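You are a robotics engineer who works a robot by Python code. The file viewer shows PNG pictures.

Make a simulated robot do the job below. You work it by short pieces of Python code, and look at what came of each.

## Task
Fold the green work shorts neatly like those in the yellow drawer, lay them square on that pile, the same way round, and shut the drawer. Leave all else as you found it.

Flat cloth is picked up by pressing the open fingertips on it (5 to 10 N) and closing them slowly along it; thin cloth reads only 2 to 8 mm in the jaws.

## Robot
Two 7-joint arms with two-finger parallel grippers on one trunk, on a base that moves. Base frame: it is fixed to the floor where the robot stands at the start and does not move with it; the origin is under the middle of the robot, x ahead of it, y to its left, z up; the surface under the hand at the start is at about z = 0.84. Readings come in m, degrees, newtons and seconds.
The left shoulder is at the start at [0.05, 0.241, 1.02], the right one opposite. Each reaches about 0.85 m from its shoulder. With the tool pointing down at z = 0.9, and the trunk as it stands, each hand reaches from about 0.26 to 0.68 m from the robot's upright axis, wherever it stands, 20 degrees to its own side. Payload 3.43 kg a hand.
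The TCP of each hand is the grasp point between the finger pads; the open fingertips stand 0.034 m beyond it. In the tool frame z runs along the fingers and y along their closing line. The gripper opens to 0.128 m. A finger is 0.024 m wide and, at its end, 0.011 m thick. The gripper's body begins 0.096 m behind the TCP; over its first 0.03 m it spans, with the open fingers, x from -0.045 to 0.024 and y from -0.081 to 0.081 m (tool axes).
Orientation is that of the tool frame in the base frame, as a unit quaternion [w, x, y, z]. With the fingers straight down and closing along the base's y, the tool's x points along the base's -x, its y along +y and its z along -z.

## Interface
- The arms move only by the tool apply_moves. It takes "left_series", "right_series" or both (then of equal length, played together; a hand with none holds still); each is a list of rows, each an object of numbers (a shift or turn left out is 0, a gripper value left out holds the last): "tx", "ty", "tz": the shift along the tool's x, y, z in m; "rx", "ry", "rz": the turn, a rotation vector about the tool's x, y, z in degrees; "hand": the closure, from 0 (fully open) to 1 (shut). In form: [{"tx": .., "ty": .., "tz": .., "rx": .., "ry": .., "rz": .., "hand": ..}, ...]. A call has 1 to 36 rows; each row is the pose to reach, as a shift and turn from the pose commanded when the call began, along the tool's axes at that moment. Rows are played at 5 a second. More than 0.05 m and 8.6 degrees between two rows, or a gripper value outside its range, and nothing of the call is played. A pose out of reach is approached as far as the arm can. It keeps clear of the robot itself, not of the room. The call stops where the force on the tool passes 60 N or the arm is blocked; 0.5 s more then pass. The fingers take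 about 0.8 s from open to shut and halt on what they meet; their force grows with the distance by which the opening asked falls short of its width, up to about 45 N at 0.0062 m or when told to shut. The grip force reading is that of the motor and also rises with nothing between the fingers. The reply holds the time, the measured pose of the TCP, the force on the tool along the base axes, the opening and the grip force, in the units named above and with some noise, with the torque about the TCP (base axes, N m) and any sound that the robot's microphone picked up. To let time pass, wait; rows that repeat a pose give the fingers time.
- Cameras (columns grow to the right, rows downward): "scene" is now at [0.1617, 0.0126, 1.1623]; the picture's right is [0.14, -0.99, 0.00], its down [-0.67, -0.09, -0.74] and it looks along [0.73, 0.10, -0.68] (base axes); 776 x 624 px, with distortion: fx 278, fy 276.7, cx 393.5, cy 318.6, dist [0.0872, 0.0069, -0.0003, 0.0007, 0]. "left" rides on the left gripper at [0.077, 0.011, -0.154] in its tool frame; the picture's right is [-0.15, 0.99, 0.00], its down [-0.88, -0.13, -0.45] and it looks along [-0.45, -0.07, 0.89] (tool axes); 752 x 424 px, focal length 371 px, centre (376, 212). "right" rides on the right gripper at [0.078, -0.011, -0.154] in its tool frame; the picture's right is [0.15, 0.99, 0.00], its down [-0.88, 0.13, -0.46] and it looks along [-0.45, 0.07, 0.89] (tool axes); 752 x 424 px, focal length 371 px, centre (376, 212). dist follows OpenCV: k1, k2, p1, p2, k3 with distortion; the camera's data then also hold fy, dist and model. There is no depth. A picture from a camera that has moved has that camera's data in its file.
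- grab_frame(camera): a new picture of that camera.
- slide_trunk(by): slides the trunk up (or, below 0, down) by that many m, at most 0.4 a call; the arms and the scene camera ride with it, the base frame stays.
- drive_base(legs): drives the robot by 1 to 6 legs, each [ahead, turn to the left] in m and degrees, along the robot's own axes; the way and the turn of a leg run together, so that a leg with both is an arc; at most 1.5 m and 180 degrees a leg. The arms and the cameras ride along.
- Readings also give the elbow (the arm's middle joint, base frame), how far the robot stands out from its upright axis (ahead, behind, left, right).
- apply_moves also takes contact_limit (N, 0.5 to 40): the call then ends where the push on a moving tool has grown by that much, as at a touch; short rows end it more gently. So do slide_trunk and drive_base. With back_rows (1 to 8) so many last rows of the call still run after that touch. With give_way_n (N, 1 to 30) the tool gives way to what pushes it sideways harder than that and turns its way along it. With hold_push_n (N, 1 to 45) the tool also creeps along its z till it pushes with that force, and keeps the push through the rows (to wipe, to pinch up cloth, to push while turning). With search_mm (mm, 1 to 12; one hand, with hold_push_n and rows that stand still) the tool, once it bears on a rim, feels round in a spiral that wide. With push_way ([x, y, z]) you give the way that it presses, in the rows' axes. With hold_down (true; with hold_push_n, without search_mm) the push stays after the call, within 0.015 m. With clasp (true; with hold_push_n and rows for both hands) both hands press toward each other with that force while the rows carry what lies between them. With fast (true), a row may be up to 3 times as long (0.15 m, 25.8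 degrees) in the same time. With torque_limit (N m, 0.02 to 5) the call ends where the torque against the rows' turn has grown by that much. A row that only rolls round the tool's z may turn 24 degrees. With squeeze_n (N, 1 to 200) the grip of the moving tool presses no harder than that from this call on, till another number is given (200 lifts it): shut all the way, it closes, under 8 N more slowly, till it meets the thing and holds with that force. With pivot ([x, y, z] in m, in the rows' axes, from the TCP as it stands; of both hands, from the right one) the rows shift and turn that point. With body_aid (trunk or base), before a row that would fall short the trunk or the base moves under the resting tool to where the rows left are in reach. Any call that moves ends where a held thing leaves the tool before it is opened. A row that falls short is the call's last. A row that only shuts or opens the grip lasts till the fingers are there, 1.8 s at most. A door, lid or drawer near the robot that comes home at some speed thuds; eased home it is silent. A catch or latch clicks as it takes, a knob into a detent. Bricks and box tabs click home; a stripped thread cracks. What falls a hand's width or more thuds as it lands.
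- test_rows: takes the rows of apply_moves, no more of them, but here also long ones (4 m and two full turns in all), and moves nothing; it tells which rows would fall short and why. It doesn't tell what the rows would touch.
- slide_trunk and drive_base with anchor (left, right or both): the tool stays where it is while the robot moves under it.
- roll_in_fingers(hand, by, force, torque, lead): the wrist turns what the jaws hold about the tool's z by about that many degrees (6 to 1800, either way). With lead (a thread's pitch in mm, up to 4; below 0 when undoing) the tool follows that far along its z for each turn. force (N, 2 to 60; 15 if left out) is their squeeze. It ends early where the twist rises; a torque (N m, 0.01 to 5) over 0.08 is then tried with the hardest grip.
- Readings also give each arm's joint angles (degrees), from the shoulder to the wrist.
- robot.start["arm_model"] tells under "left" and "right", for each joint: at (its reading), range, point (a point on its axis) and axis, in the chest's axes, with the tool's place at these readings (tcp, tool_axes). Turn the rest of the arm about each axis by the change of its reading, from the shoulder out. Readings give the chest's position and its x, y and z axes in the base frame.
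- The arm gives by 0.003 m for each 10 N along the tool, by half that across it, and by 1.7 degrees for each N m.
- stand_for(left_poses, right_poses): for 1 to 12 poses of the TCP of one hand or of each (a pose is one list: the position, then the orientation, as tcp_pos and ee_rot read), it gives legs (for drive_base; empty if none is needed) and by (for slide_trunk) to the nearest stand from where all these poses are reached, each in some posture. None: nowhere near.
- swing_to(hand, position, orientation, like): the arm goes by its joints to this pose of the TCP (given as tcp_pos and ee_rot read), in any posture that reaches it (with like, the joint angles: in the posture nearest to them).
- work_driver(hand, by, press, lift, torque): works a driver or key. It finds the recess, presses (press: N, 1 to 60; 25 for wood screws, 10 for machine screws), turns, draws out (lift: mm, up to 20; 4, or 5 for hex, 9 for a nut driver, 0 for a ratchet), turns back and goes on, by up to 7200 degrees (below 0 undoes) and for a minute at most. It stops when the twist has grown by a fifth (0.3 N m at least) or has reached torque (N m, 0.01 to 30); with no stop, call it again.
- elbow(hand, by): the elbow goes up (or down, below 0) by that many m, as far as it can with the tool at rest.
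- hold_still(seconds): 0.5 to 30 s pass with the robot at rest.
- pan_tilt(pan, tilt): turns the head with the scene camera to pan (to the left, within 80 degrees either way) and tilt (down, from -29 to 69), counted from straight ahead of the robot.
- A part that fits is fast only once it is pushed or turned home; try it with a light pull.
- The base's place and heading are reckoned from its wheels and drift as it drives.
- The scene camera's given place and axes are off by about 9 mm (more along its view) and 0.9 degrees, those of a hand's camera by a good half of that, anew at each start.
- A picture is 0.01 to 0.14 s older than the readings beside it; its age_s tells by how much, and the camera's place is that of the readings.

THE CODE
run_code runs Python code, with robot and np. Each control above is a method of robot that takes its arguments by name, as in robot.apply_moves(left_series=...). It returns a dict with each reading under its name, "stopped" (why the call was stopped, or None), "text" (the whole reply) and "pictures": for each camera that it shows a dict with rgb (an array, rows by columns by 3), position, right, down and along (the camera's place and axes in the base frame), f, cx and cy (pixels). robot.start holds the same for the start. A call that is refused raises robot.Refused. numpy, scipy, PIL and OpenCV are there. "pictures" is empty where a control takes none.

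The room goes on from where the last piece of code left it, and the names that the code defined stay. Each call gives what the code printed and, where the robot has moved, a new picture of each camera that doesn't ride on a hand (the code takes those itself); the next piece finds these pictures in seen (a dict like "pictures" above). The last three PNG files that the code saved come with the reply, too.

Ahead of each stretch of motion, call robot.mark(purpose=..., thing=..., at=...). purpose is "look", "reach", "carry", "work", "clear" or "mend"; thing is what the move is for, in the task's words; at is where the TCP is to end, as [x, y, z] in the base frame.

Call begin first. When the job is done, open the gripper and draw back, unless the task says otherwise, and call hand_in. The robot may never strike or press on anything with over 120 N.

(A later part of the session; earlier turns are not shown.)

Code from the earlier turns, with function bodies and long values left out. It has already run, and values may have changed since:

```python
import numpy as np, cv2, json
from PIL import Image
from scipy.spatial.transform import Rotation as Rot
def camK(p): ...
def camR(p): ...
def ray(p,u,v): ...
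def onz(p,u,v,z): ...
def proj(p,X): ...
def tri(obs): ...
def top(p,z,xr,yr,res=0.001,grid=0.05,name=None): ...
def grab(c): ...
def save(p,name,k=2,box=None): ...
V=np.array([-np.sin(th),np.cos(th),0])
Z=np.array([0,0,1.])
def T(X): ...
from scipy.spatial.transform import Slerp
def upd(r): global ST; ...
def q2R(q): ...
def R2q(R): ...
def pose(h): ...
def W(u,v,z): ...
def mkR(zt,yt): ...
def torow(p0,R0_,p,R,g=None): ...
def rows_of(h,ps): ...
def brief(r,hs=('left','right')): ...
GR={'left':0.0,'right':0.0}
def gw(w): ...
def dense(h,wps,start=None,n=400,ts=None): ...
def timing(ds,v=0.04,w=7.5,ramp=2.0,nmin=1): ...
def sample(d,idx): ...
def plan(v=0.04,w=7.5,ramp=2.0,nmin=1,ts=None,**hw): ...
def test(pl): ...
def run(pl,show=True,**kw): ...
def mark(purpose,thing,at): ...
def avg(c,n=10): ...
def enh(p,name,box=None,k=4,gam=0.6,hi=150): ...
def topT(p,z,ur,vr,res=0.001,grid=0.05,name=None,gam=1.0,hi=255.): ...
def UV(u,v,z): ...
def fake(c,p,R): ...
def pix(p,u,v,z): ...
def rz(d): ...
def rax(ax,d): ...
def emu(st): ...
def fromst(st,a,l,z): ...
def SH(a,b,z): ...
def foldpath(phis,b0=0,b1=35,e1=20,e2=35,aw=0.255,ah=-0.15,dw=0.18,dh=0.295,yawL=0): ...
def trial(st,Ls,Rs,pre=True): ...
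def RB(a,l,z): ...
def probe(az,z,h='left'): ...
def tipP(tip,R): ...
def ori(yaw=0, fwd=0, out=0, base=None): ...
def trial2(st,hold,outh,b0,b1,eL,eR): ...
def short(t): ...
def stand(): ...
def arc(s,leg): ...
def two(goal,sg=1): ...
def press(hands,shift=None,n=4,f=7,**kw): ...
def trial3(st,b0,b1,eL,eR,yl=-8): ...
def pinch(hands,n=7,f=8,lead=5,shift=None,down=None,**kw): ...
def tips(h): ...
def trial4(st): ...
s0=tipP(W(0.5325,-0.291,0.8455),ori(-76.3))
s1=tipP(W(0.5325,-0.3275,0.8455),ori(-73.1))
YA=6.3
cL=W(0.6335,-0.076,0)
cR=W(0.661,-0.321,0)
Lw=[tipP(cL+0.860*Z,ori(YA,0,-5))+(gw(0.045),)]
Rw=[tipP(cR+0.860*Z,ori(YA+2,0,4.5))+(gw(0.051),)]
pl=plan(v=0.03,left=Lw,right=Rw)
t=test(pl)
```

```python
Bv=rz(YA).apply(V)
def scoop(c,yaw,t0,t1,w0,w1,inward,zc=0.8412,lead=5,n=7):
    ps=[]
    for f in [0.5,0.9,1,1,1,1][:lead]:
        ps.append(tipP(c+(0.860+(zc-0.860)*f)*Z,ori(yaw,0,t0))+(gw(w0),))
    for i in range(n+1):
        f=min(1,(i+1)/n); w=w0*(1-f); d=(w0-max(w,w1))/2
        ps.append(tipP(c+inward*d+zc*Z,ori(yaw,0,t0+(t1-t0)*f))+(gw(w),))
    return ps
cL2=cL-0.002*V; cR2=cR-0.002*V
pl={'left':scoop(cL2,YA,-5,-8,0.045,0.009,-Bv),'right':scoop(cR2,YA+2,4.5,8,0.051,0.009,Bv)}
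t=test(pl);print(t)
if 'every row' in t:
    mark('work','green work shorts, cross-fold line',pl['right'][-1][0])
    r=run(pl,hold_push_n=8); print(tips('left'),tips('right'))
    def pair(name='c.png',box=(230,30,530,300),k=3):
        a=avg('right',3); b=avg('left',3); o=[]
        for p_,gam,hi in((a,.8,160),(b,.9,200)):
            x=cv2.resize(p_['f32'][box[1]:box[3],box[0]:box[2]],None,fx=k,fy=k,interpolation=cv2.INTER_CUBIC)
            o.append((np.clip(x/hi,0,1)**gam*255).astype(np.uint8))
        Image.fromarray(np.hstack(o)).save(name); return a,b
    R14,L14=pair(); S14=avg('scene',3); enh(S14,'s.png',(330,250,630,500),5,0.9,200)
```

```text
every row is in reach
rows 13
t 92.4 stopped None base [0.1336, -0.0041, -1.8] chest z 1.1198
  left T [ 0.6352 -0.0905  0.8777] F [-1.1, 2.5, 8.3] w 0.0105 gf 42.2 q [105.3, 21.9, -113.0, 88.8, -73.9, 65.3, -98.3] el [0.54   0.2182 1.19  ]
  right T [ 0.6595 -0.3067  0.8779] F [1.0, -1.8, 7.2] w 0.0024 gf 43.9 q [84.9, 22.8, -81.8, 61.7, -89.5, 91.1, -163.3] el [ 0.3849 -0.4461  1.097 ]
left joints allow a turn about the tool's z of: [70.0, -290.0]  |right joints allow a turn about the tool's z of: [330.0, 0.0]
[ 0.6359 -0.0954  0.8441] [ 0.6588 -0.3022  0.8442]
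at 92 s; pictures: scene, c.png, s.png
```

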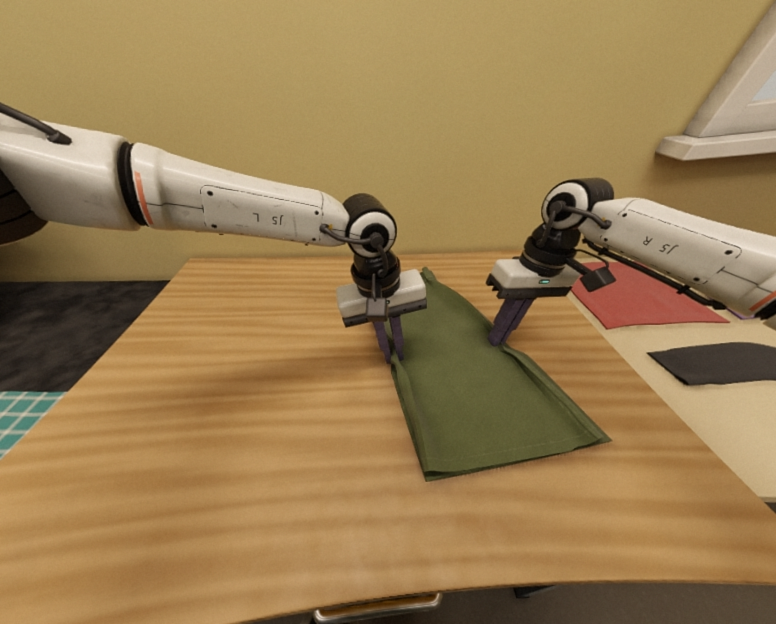

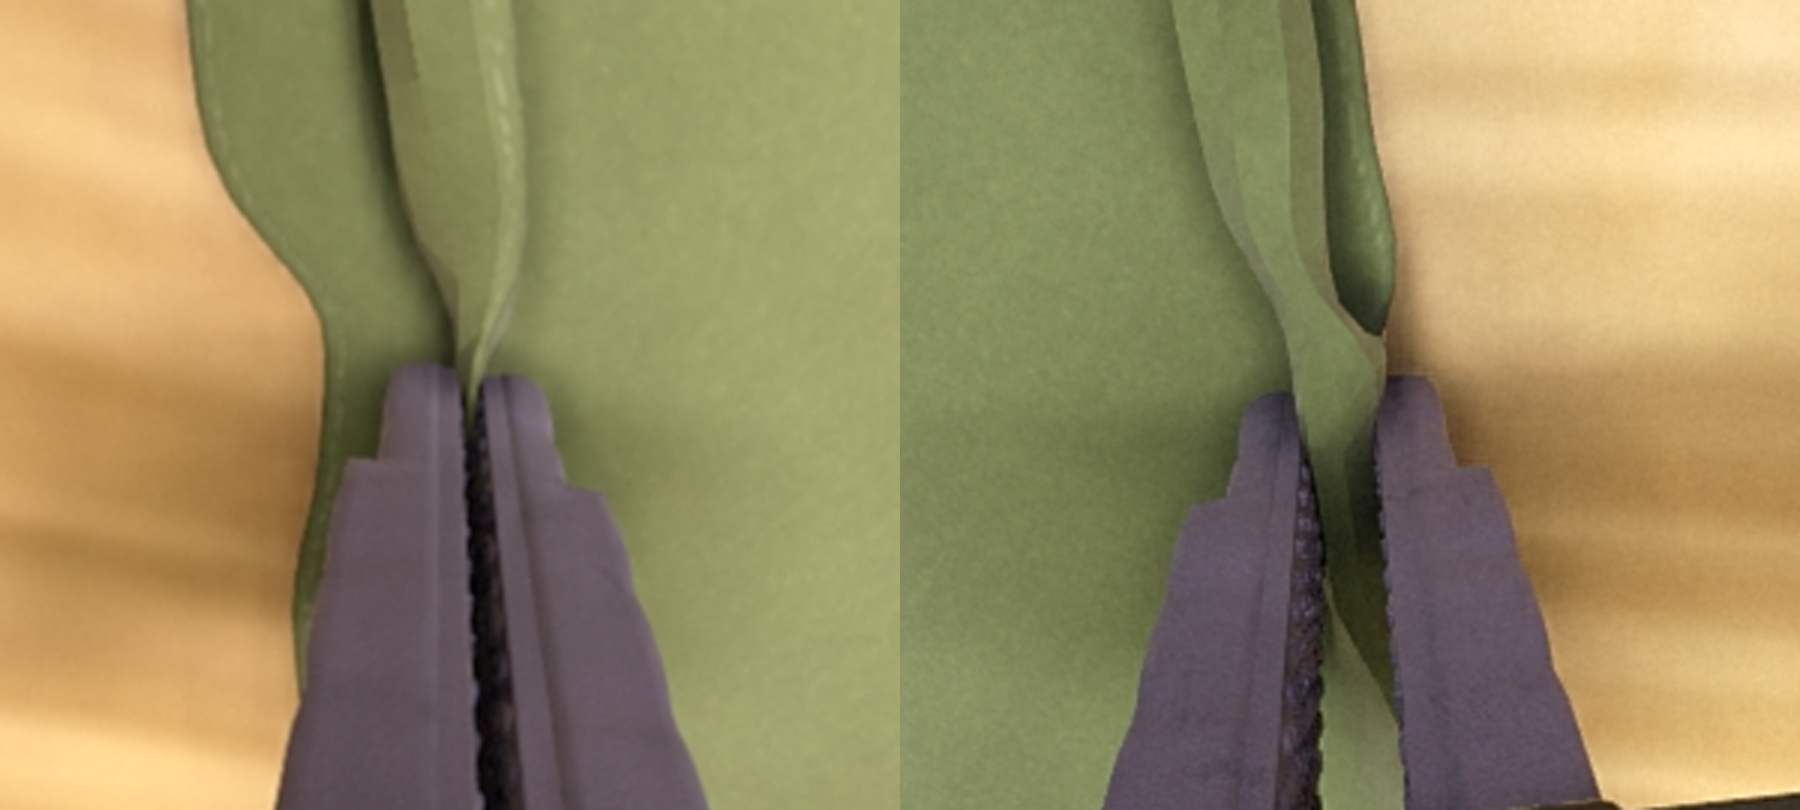

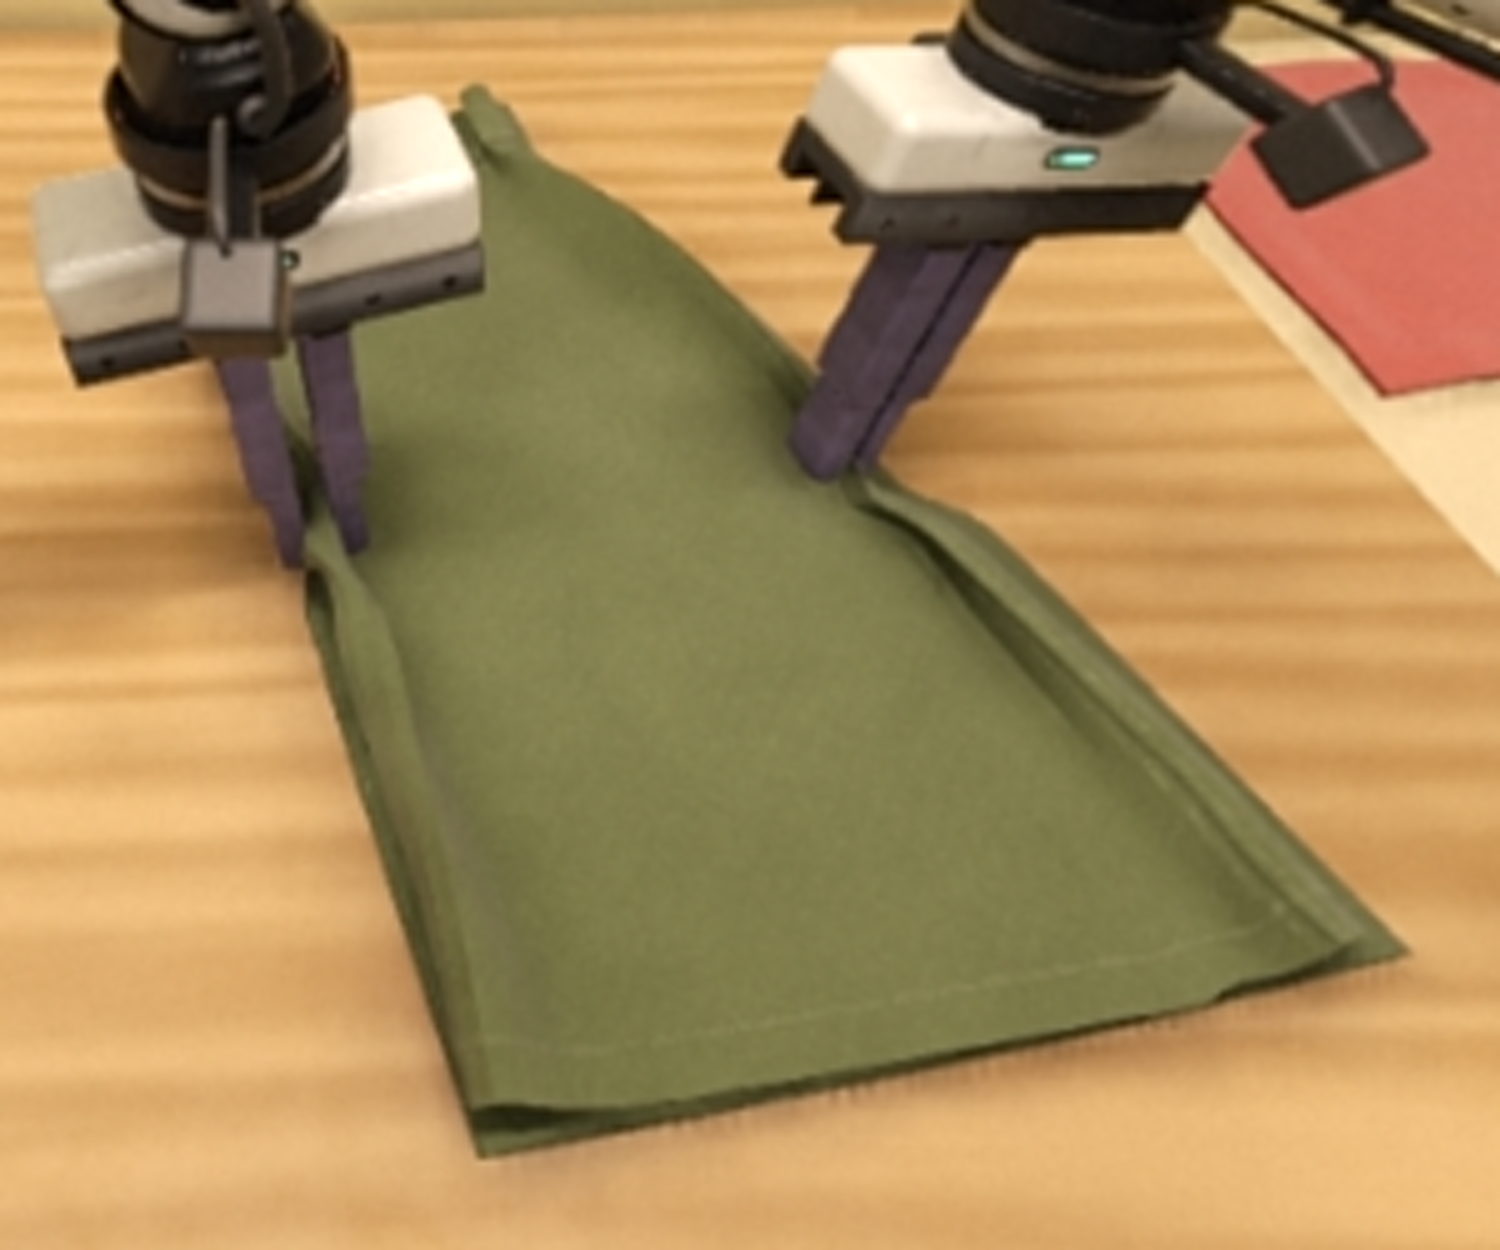

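```python
p,R=pose('right')
w1=[tipP(W(0.659,-0.306,0.848),ori(YA+2,0,8))+(gw(0.022),)]
GR['right']=gw(0.022)
pl=plan(v=0.03,w=8.2,ramp=1.5,right=[tipP(W(0.659,-0.315,0.885),ori(YA-5,0,6))+(gw(0.03),),tipP(W(0.659,-0.324,0.885),ori(-78))+(gw(0.062),)])
pl['right']=w1+pl['right']
t=test(pl);print(t)
if 'every row' in t:
    mark('mend','green work shorts, lower leg edge',W(0.659,-0.324,0.877))
    r=run(pl); print(tips('right'))
    R15=avg('right',4); enh(R15,'r.png',(200,20,560,300),4,0.8,150)
    S15=avg('scene',3); L15=avg('left',3)
    ims=[topT(p_,0.843,(0.52,0.80),(-0.40,-0.22),0.0003,grid=0.02,gam=0.85,hi=170) for p_ in (R14,S15,R15)]
    Image.fromarray(np.hstack(ims)).save('c.png')
```

```text
every row is in reach
rows 14
t 95.6 stopped None base [0.1336, -0.0041, -1.8] chest z 1.1198
  right T [ 0.6588 -0.3243  0.917 ] F [1.3, -0.1, 1.3] w 0.0614 gf 0.0 q [89.9, 22.6, -83.2, 64.1, -93.0, 96.2, -73.9] el [ 0.3861 -0.4454  1.122 ]
right joints allow a turn about the tool's z of: [250.0, -90.0]
[ 0.6588 -0.3243  0.883 ]
at 96 s; pictures: scene, r.png, c.png
```

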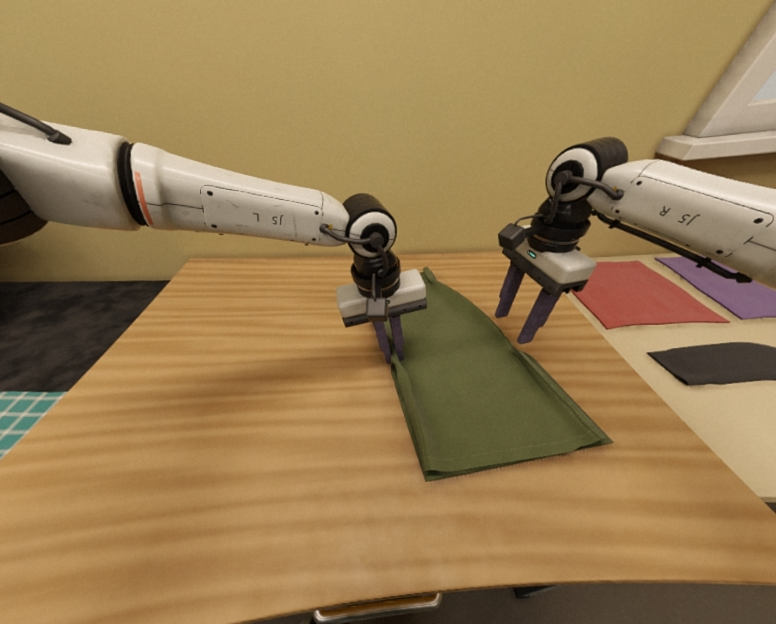

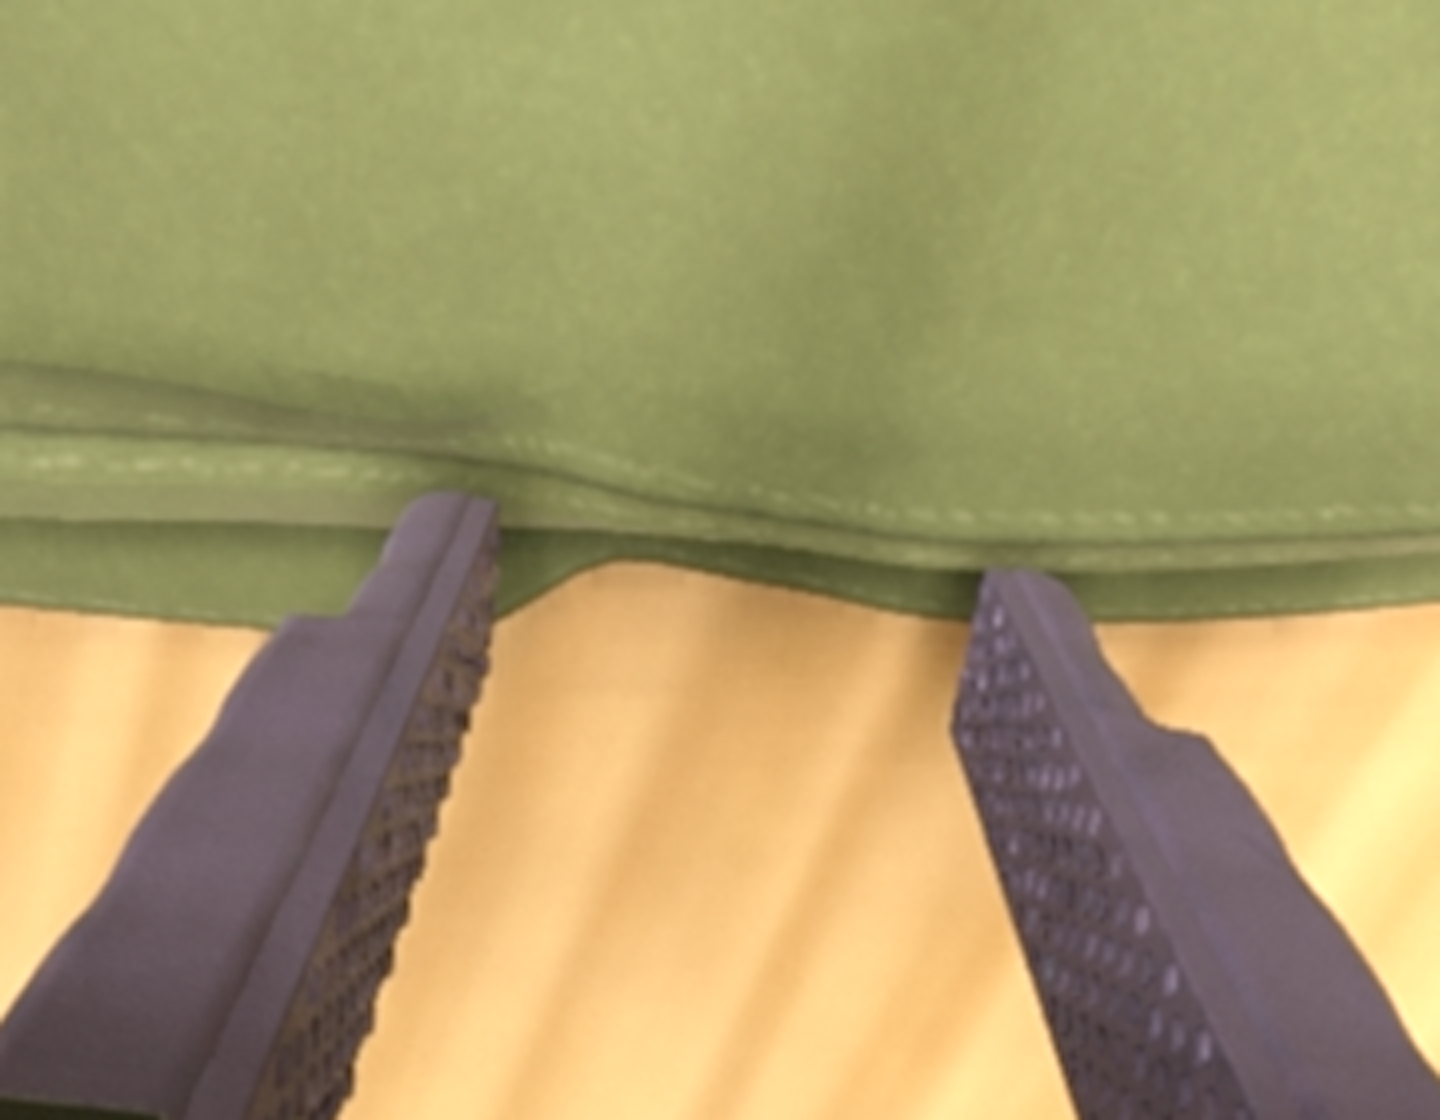

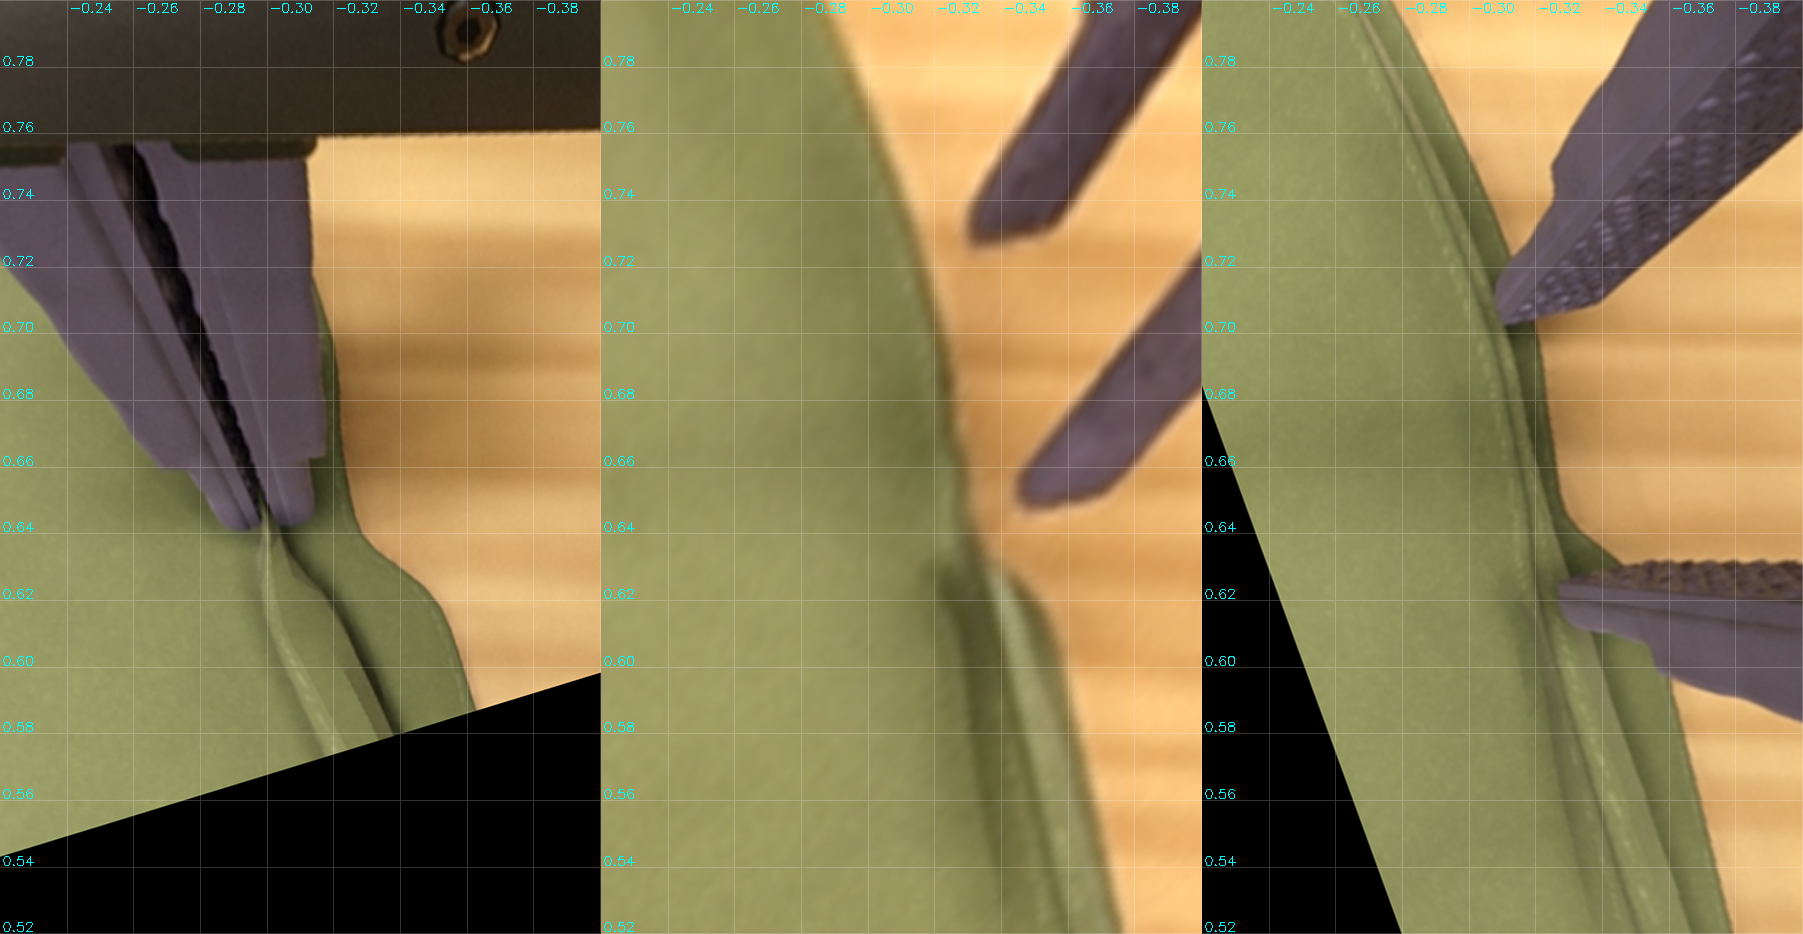

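```python
pl=plan(v=0.018,ramp=1.5,right=[tipP(W(0.661,-0.334,0.868),ori(-78))+(gw(0.056),),tipP(W(0.662,-0.331,0.848),ori(-78))+(gw(0.056),)])
r=run(pl); print(tips('right'))
R16=avg('right',4); enh(R16,'r.png',(200,20,560,300),4,0.8,150)
S16=avg('scene',4); enh(S16,'s.png',(460,300,580,400),10,0.8,170); L16=avg('left',4); enh(L16,'l.png',(0,60,200,300),5,0.8,170)
```

```text
rows 4
t 96.9 stopped None base [0.1336, -0.0041, -1.8] chest z 1.1198
  right T [ 0.662  -0.3306  0.8818] F [1.2, -0.7, 2.7] w 0.0563 gf 0.1 q [86.8, 22.7, -84.4, 63.0, -94.6, 92.7, -75.8] el [ 0.3849 -0.4461  1.105 ]
right joints allow a turn about the tool's z of: [250.0, -90.0]
[ 0.6619 -0.3306  0.8478]
at 97 s; pictures: scene, r.png, s.png, l.png
```

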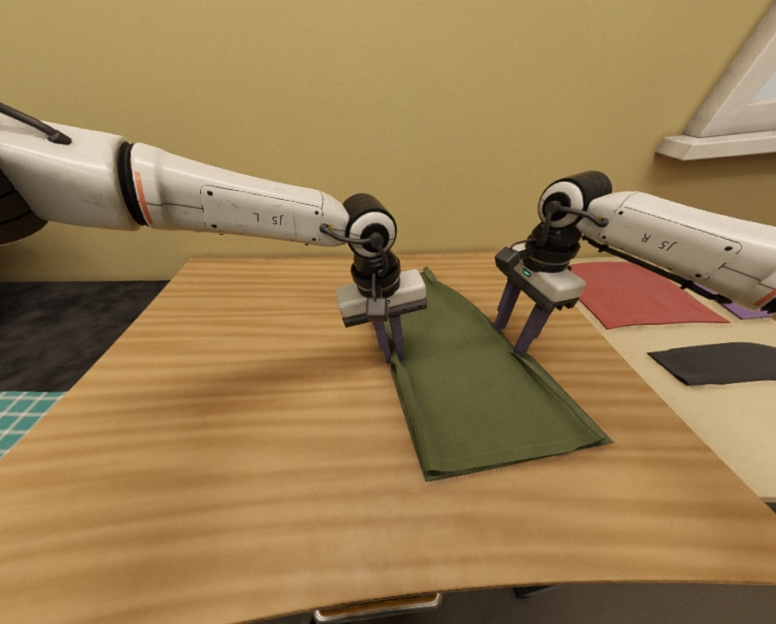

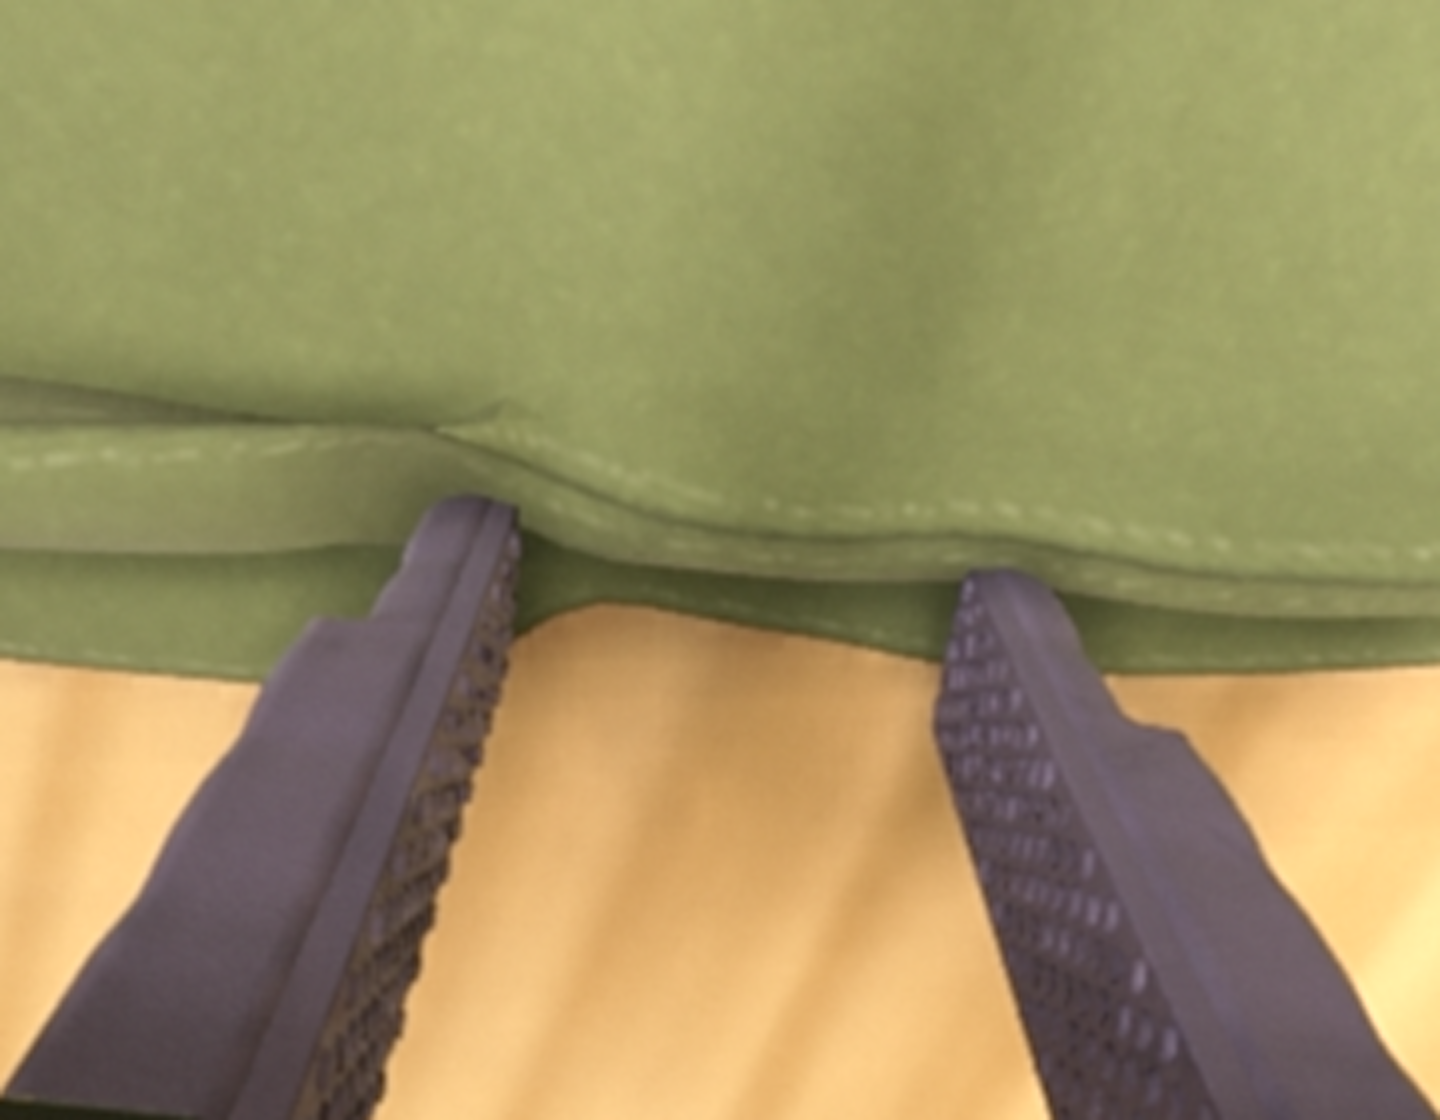

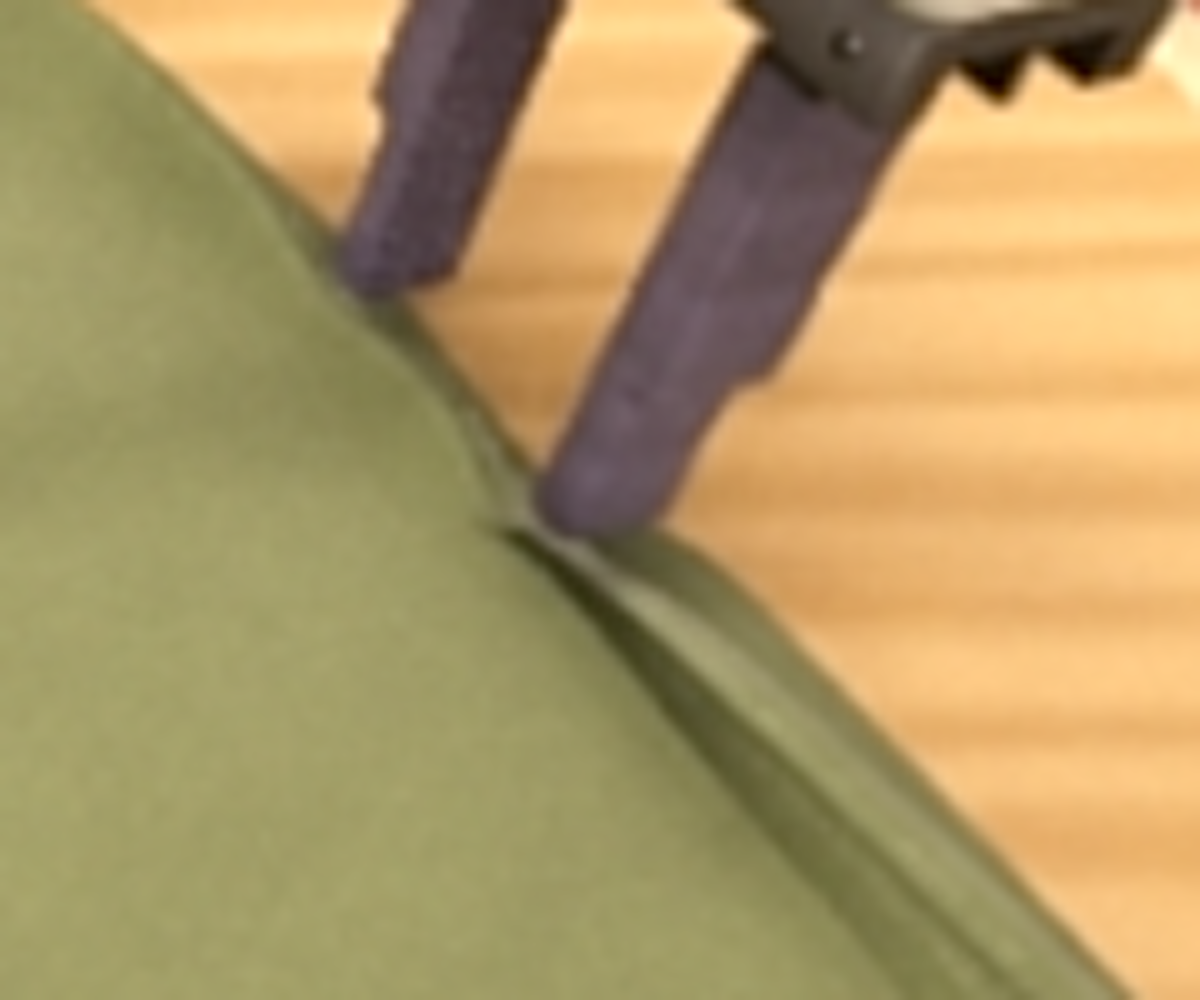

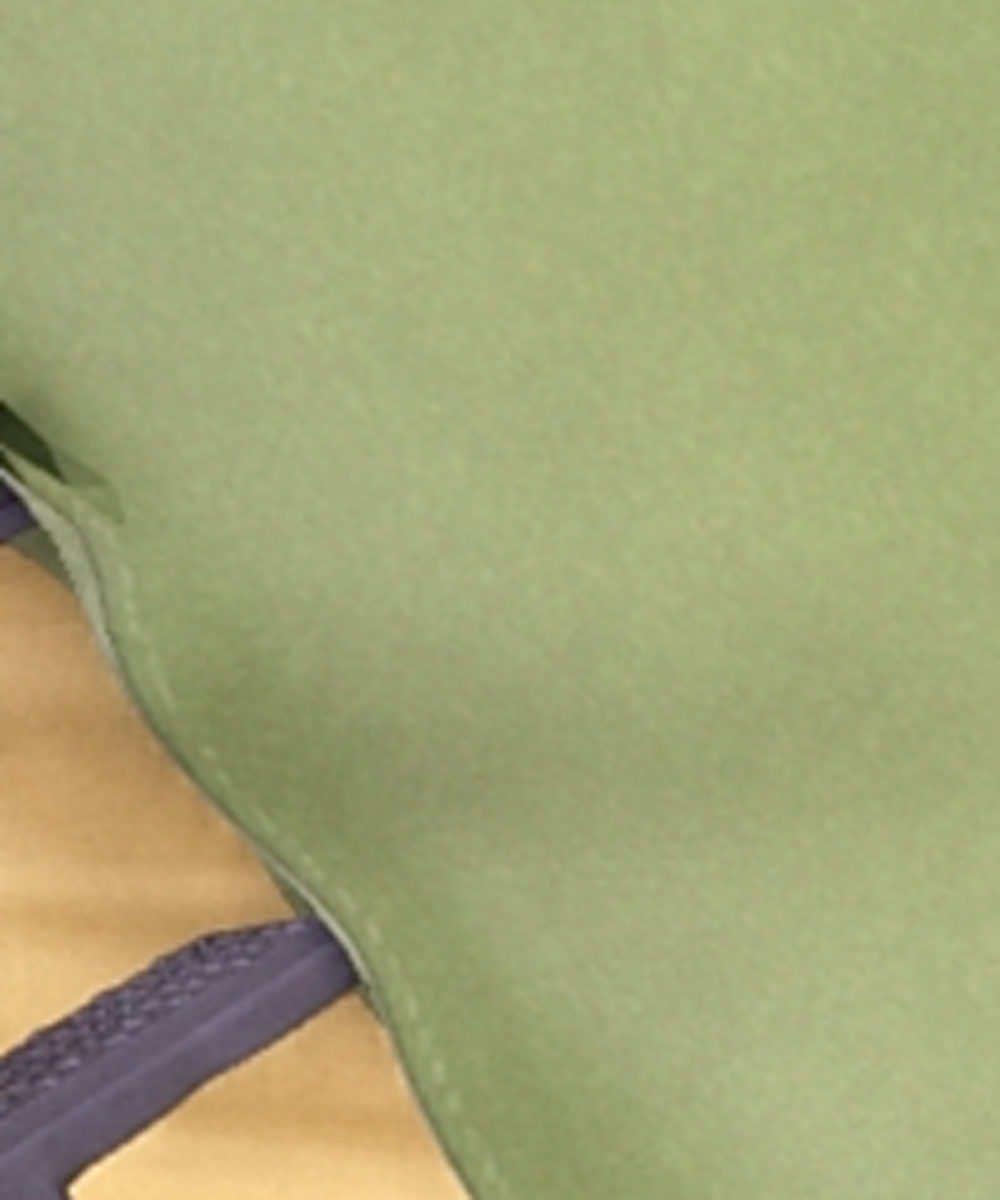

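```python
c=W(0.662,-0.330,0); Rq=ori(-78)
ps=[tipP(c+z*Z,Rq)+(gw(0.056),) for z in (0.843,0.8405,0.8402,0.8402)]+[tipP(c+0.8402*Z,Rq)+(gw(0.056*(1-min(1,(i+1)/8))),) for i in range(9)]
r=run({'right':ps},hold_push_n=8); print(tips('right'))
R17=avg('right',4); enh(R17,'r.png',(200,20,560,300),4,0.8,150)
S17=avg('scene',4); enh(S17,'s.png',(340,250,630,500),5,0.85,190)
```

```text
rows 13
t 100.2 stopped None base [0.1336, -0.0041, -1.8] chest z 1.1198
  right T [ 0.6622 -0.3293  0.8775] F [-0.5, -0.7, 8.0] w 0.0027 gf 45.0 q [86.3, 22.7, -84.3, 62.9, -94.7, 92.1, -76.0] el [ 0.3851 -0.4452  1.103 ]
right joints allow a turn about the tool's z of: [250.0, -90.0]
[ 0.6622 -0.3291  0.8435]
at 100 s; pictures: scene, r.png, s.png
```

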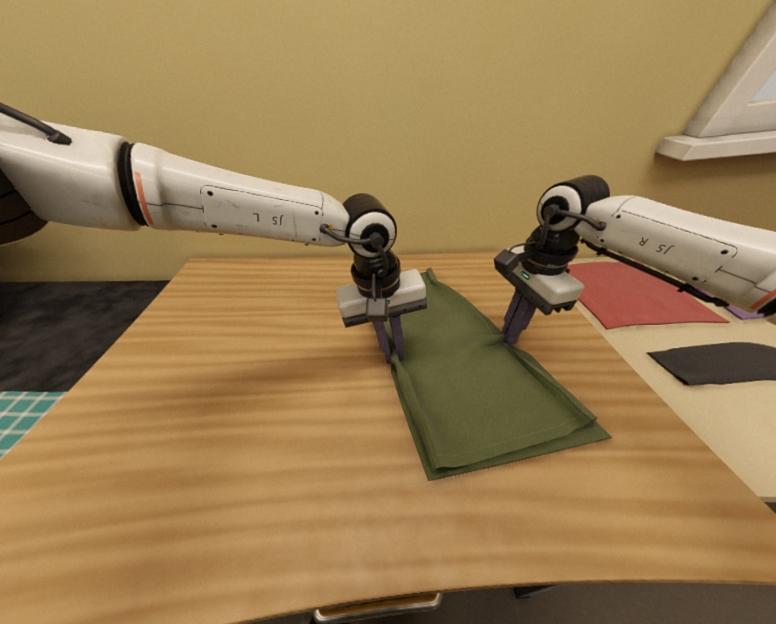

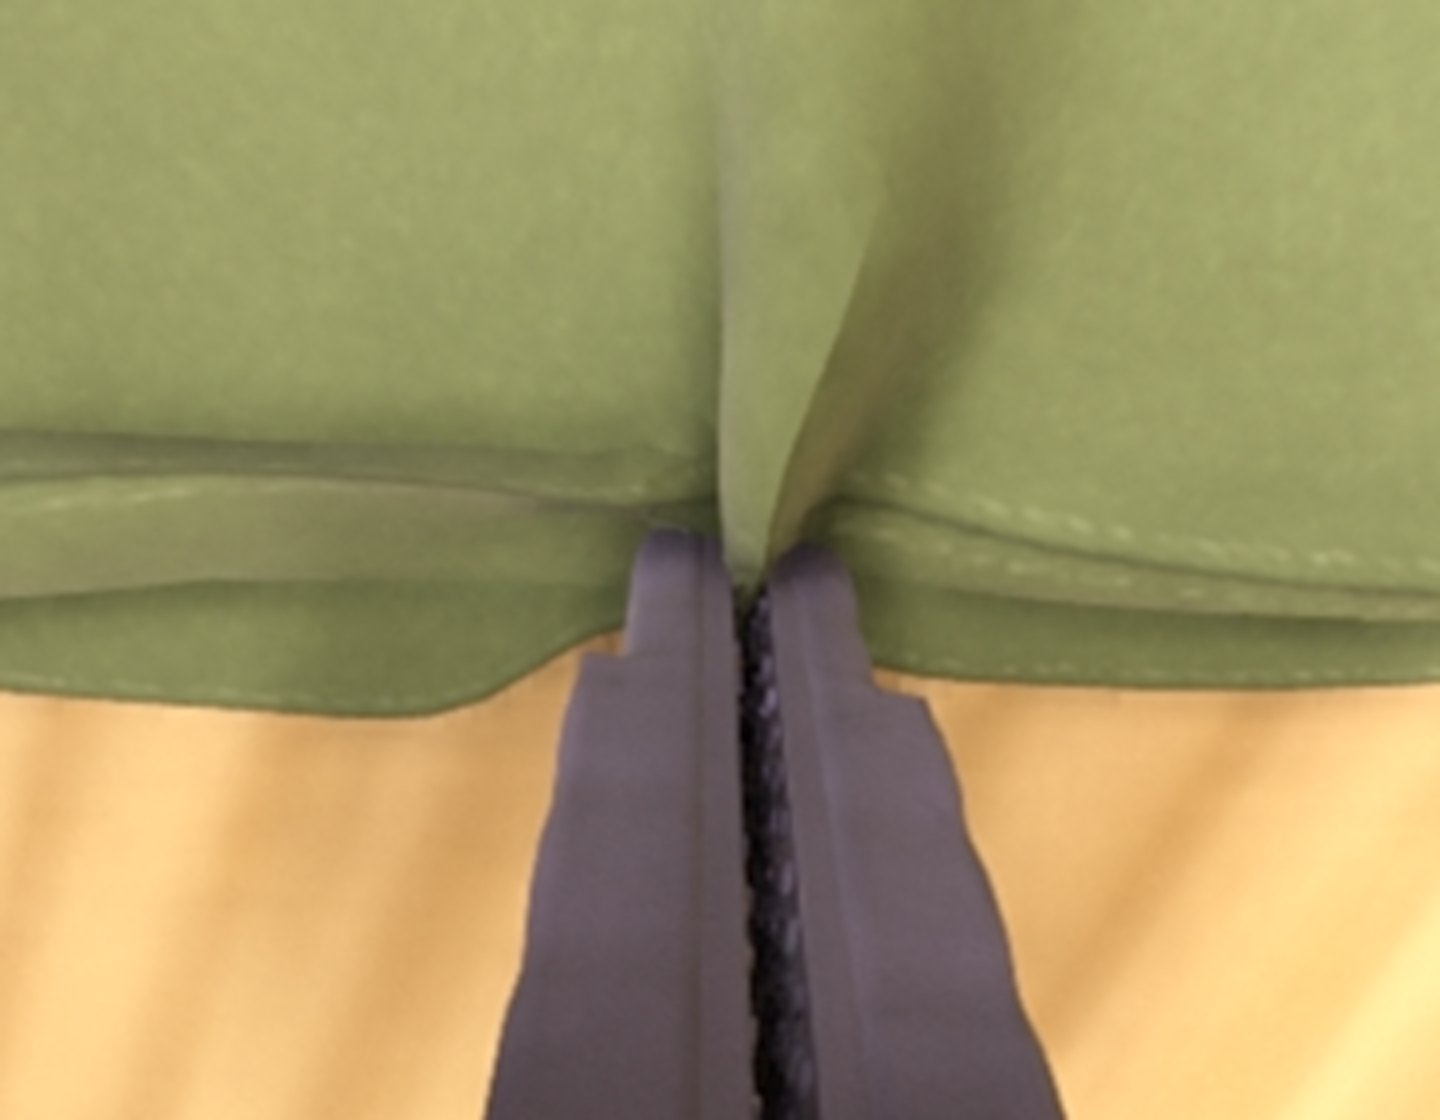

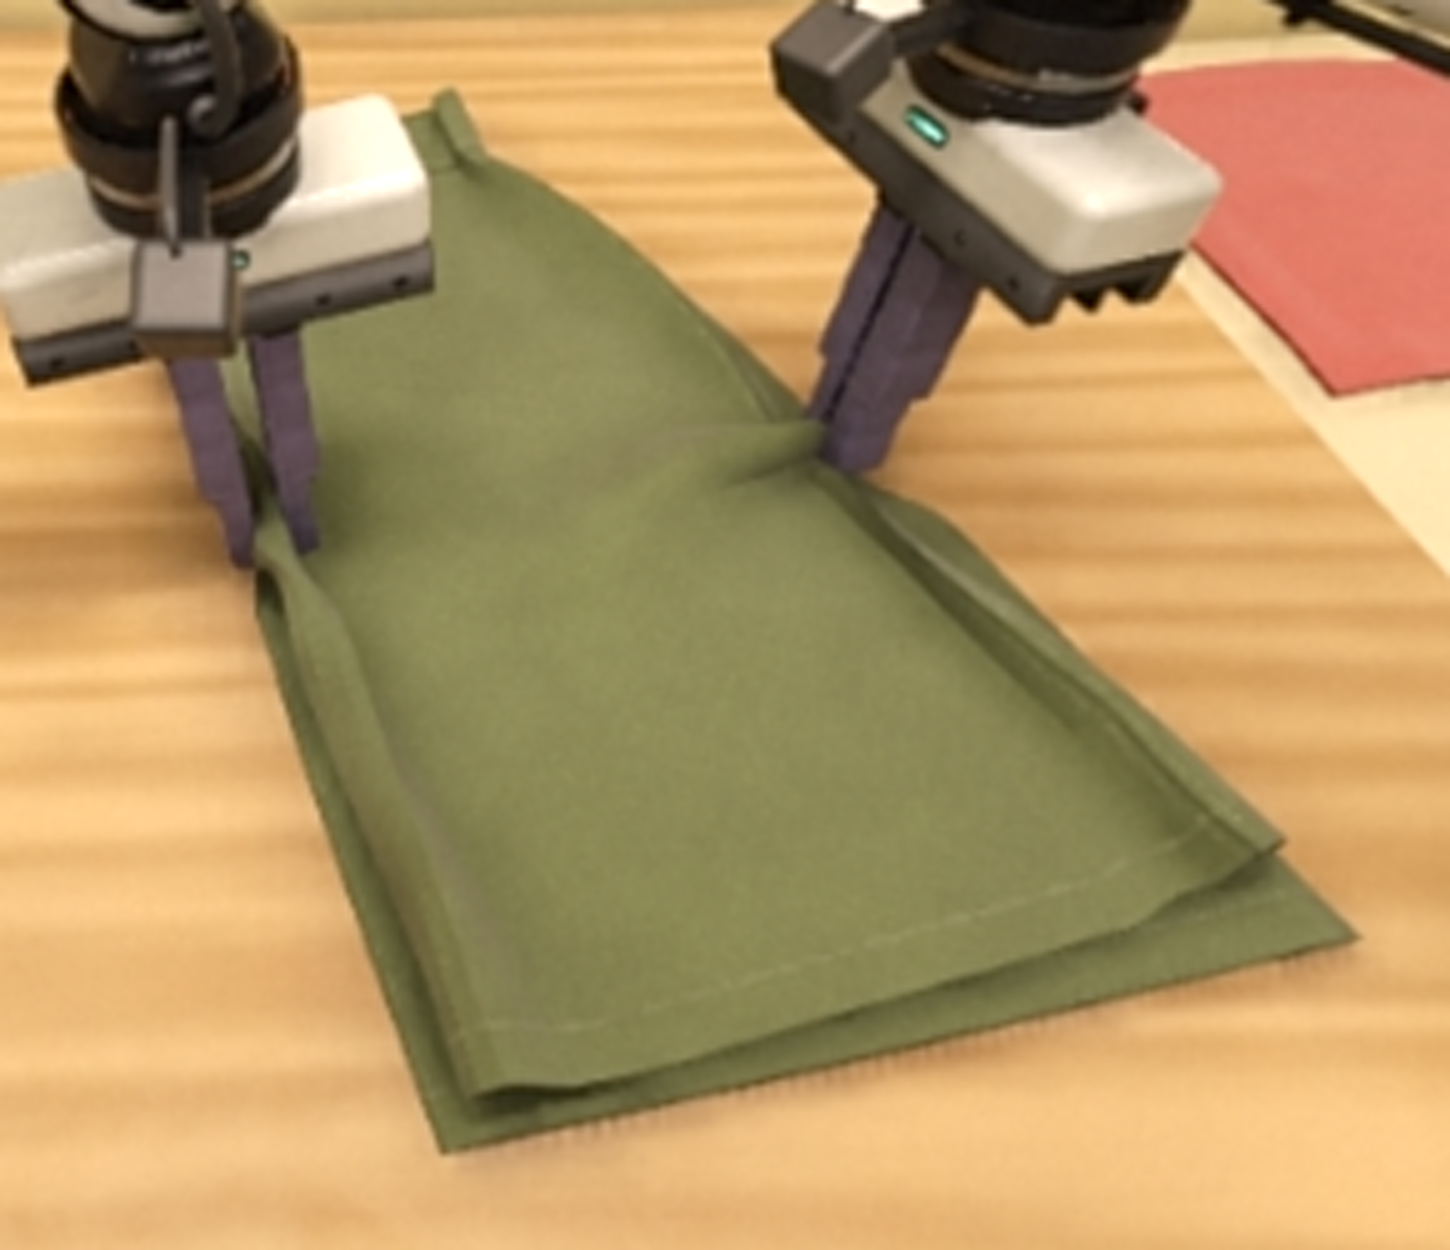

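```python
mark('mend','green work shorts, upper leg edge',W(0.664,-0.312,0.89))
ps=[tipP(W(0.6622,-0.328,0.850),Rq)+(1.0,),tipP(W(0.663,-0.320,0.854),Rq)+(1.0,),tipP(W(0.664,-0.311,0.853),Rq)+(1.0,),tipP(W(0.664,-0.311,0.853),Rq)+(gw(0.022),),
    tipP(W(0.663,-0.320,0.858),Rq)+(gw(0.028),),tipP(W(0.661,-0.330,0.862),Rq)+(gw(0.045),),tipP(W(0.660,-0.333,0.862),Rq)+(gw(0.06),)]
t=test({'right':ps}); print(t)
if 'every row' in t:
    r=run({'right':ps}); print(tips('right'))
    R18=avg('right',4); enh(R18,'r.png',(200,20,560,300),4,0.8,150)
    S18=avg('scene',4); enh(S18,'s.png',(340,250,630,500),5,0.85,190)
```

```text
every row is in reach
rows 7
t 102.8 stopped None base [0.1336, -0.0041, -1.8] chest z 1.1198
  right T [ 0.6599 -0.334   0.8931] F [0.3, -0.3, 1.7] w 0.0597 gf 0.0 q [87.8, 23.4, -84.0, 64.0, -94.4, 93.7, -75.1] el [ 0.3833 -0.4489  1.111 ]
right joints allow a turn about the tool's z of: [250.0, -90.0]
[ 0.66   -0.3342  0.8591]
at 103 s; pictures: scene, r.png, s.png
```

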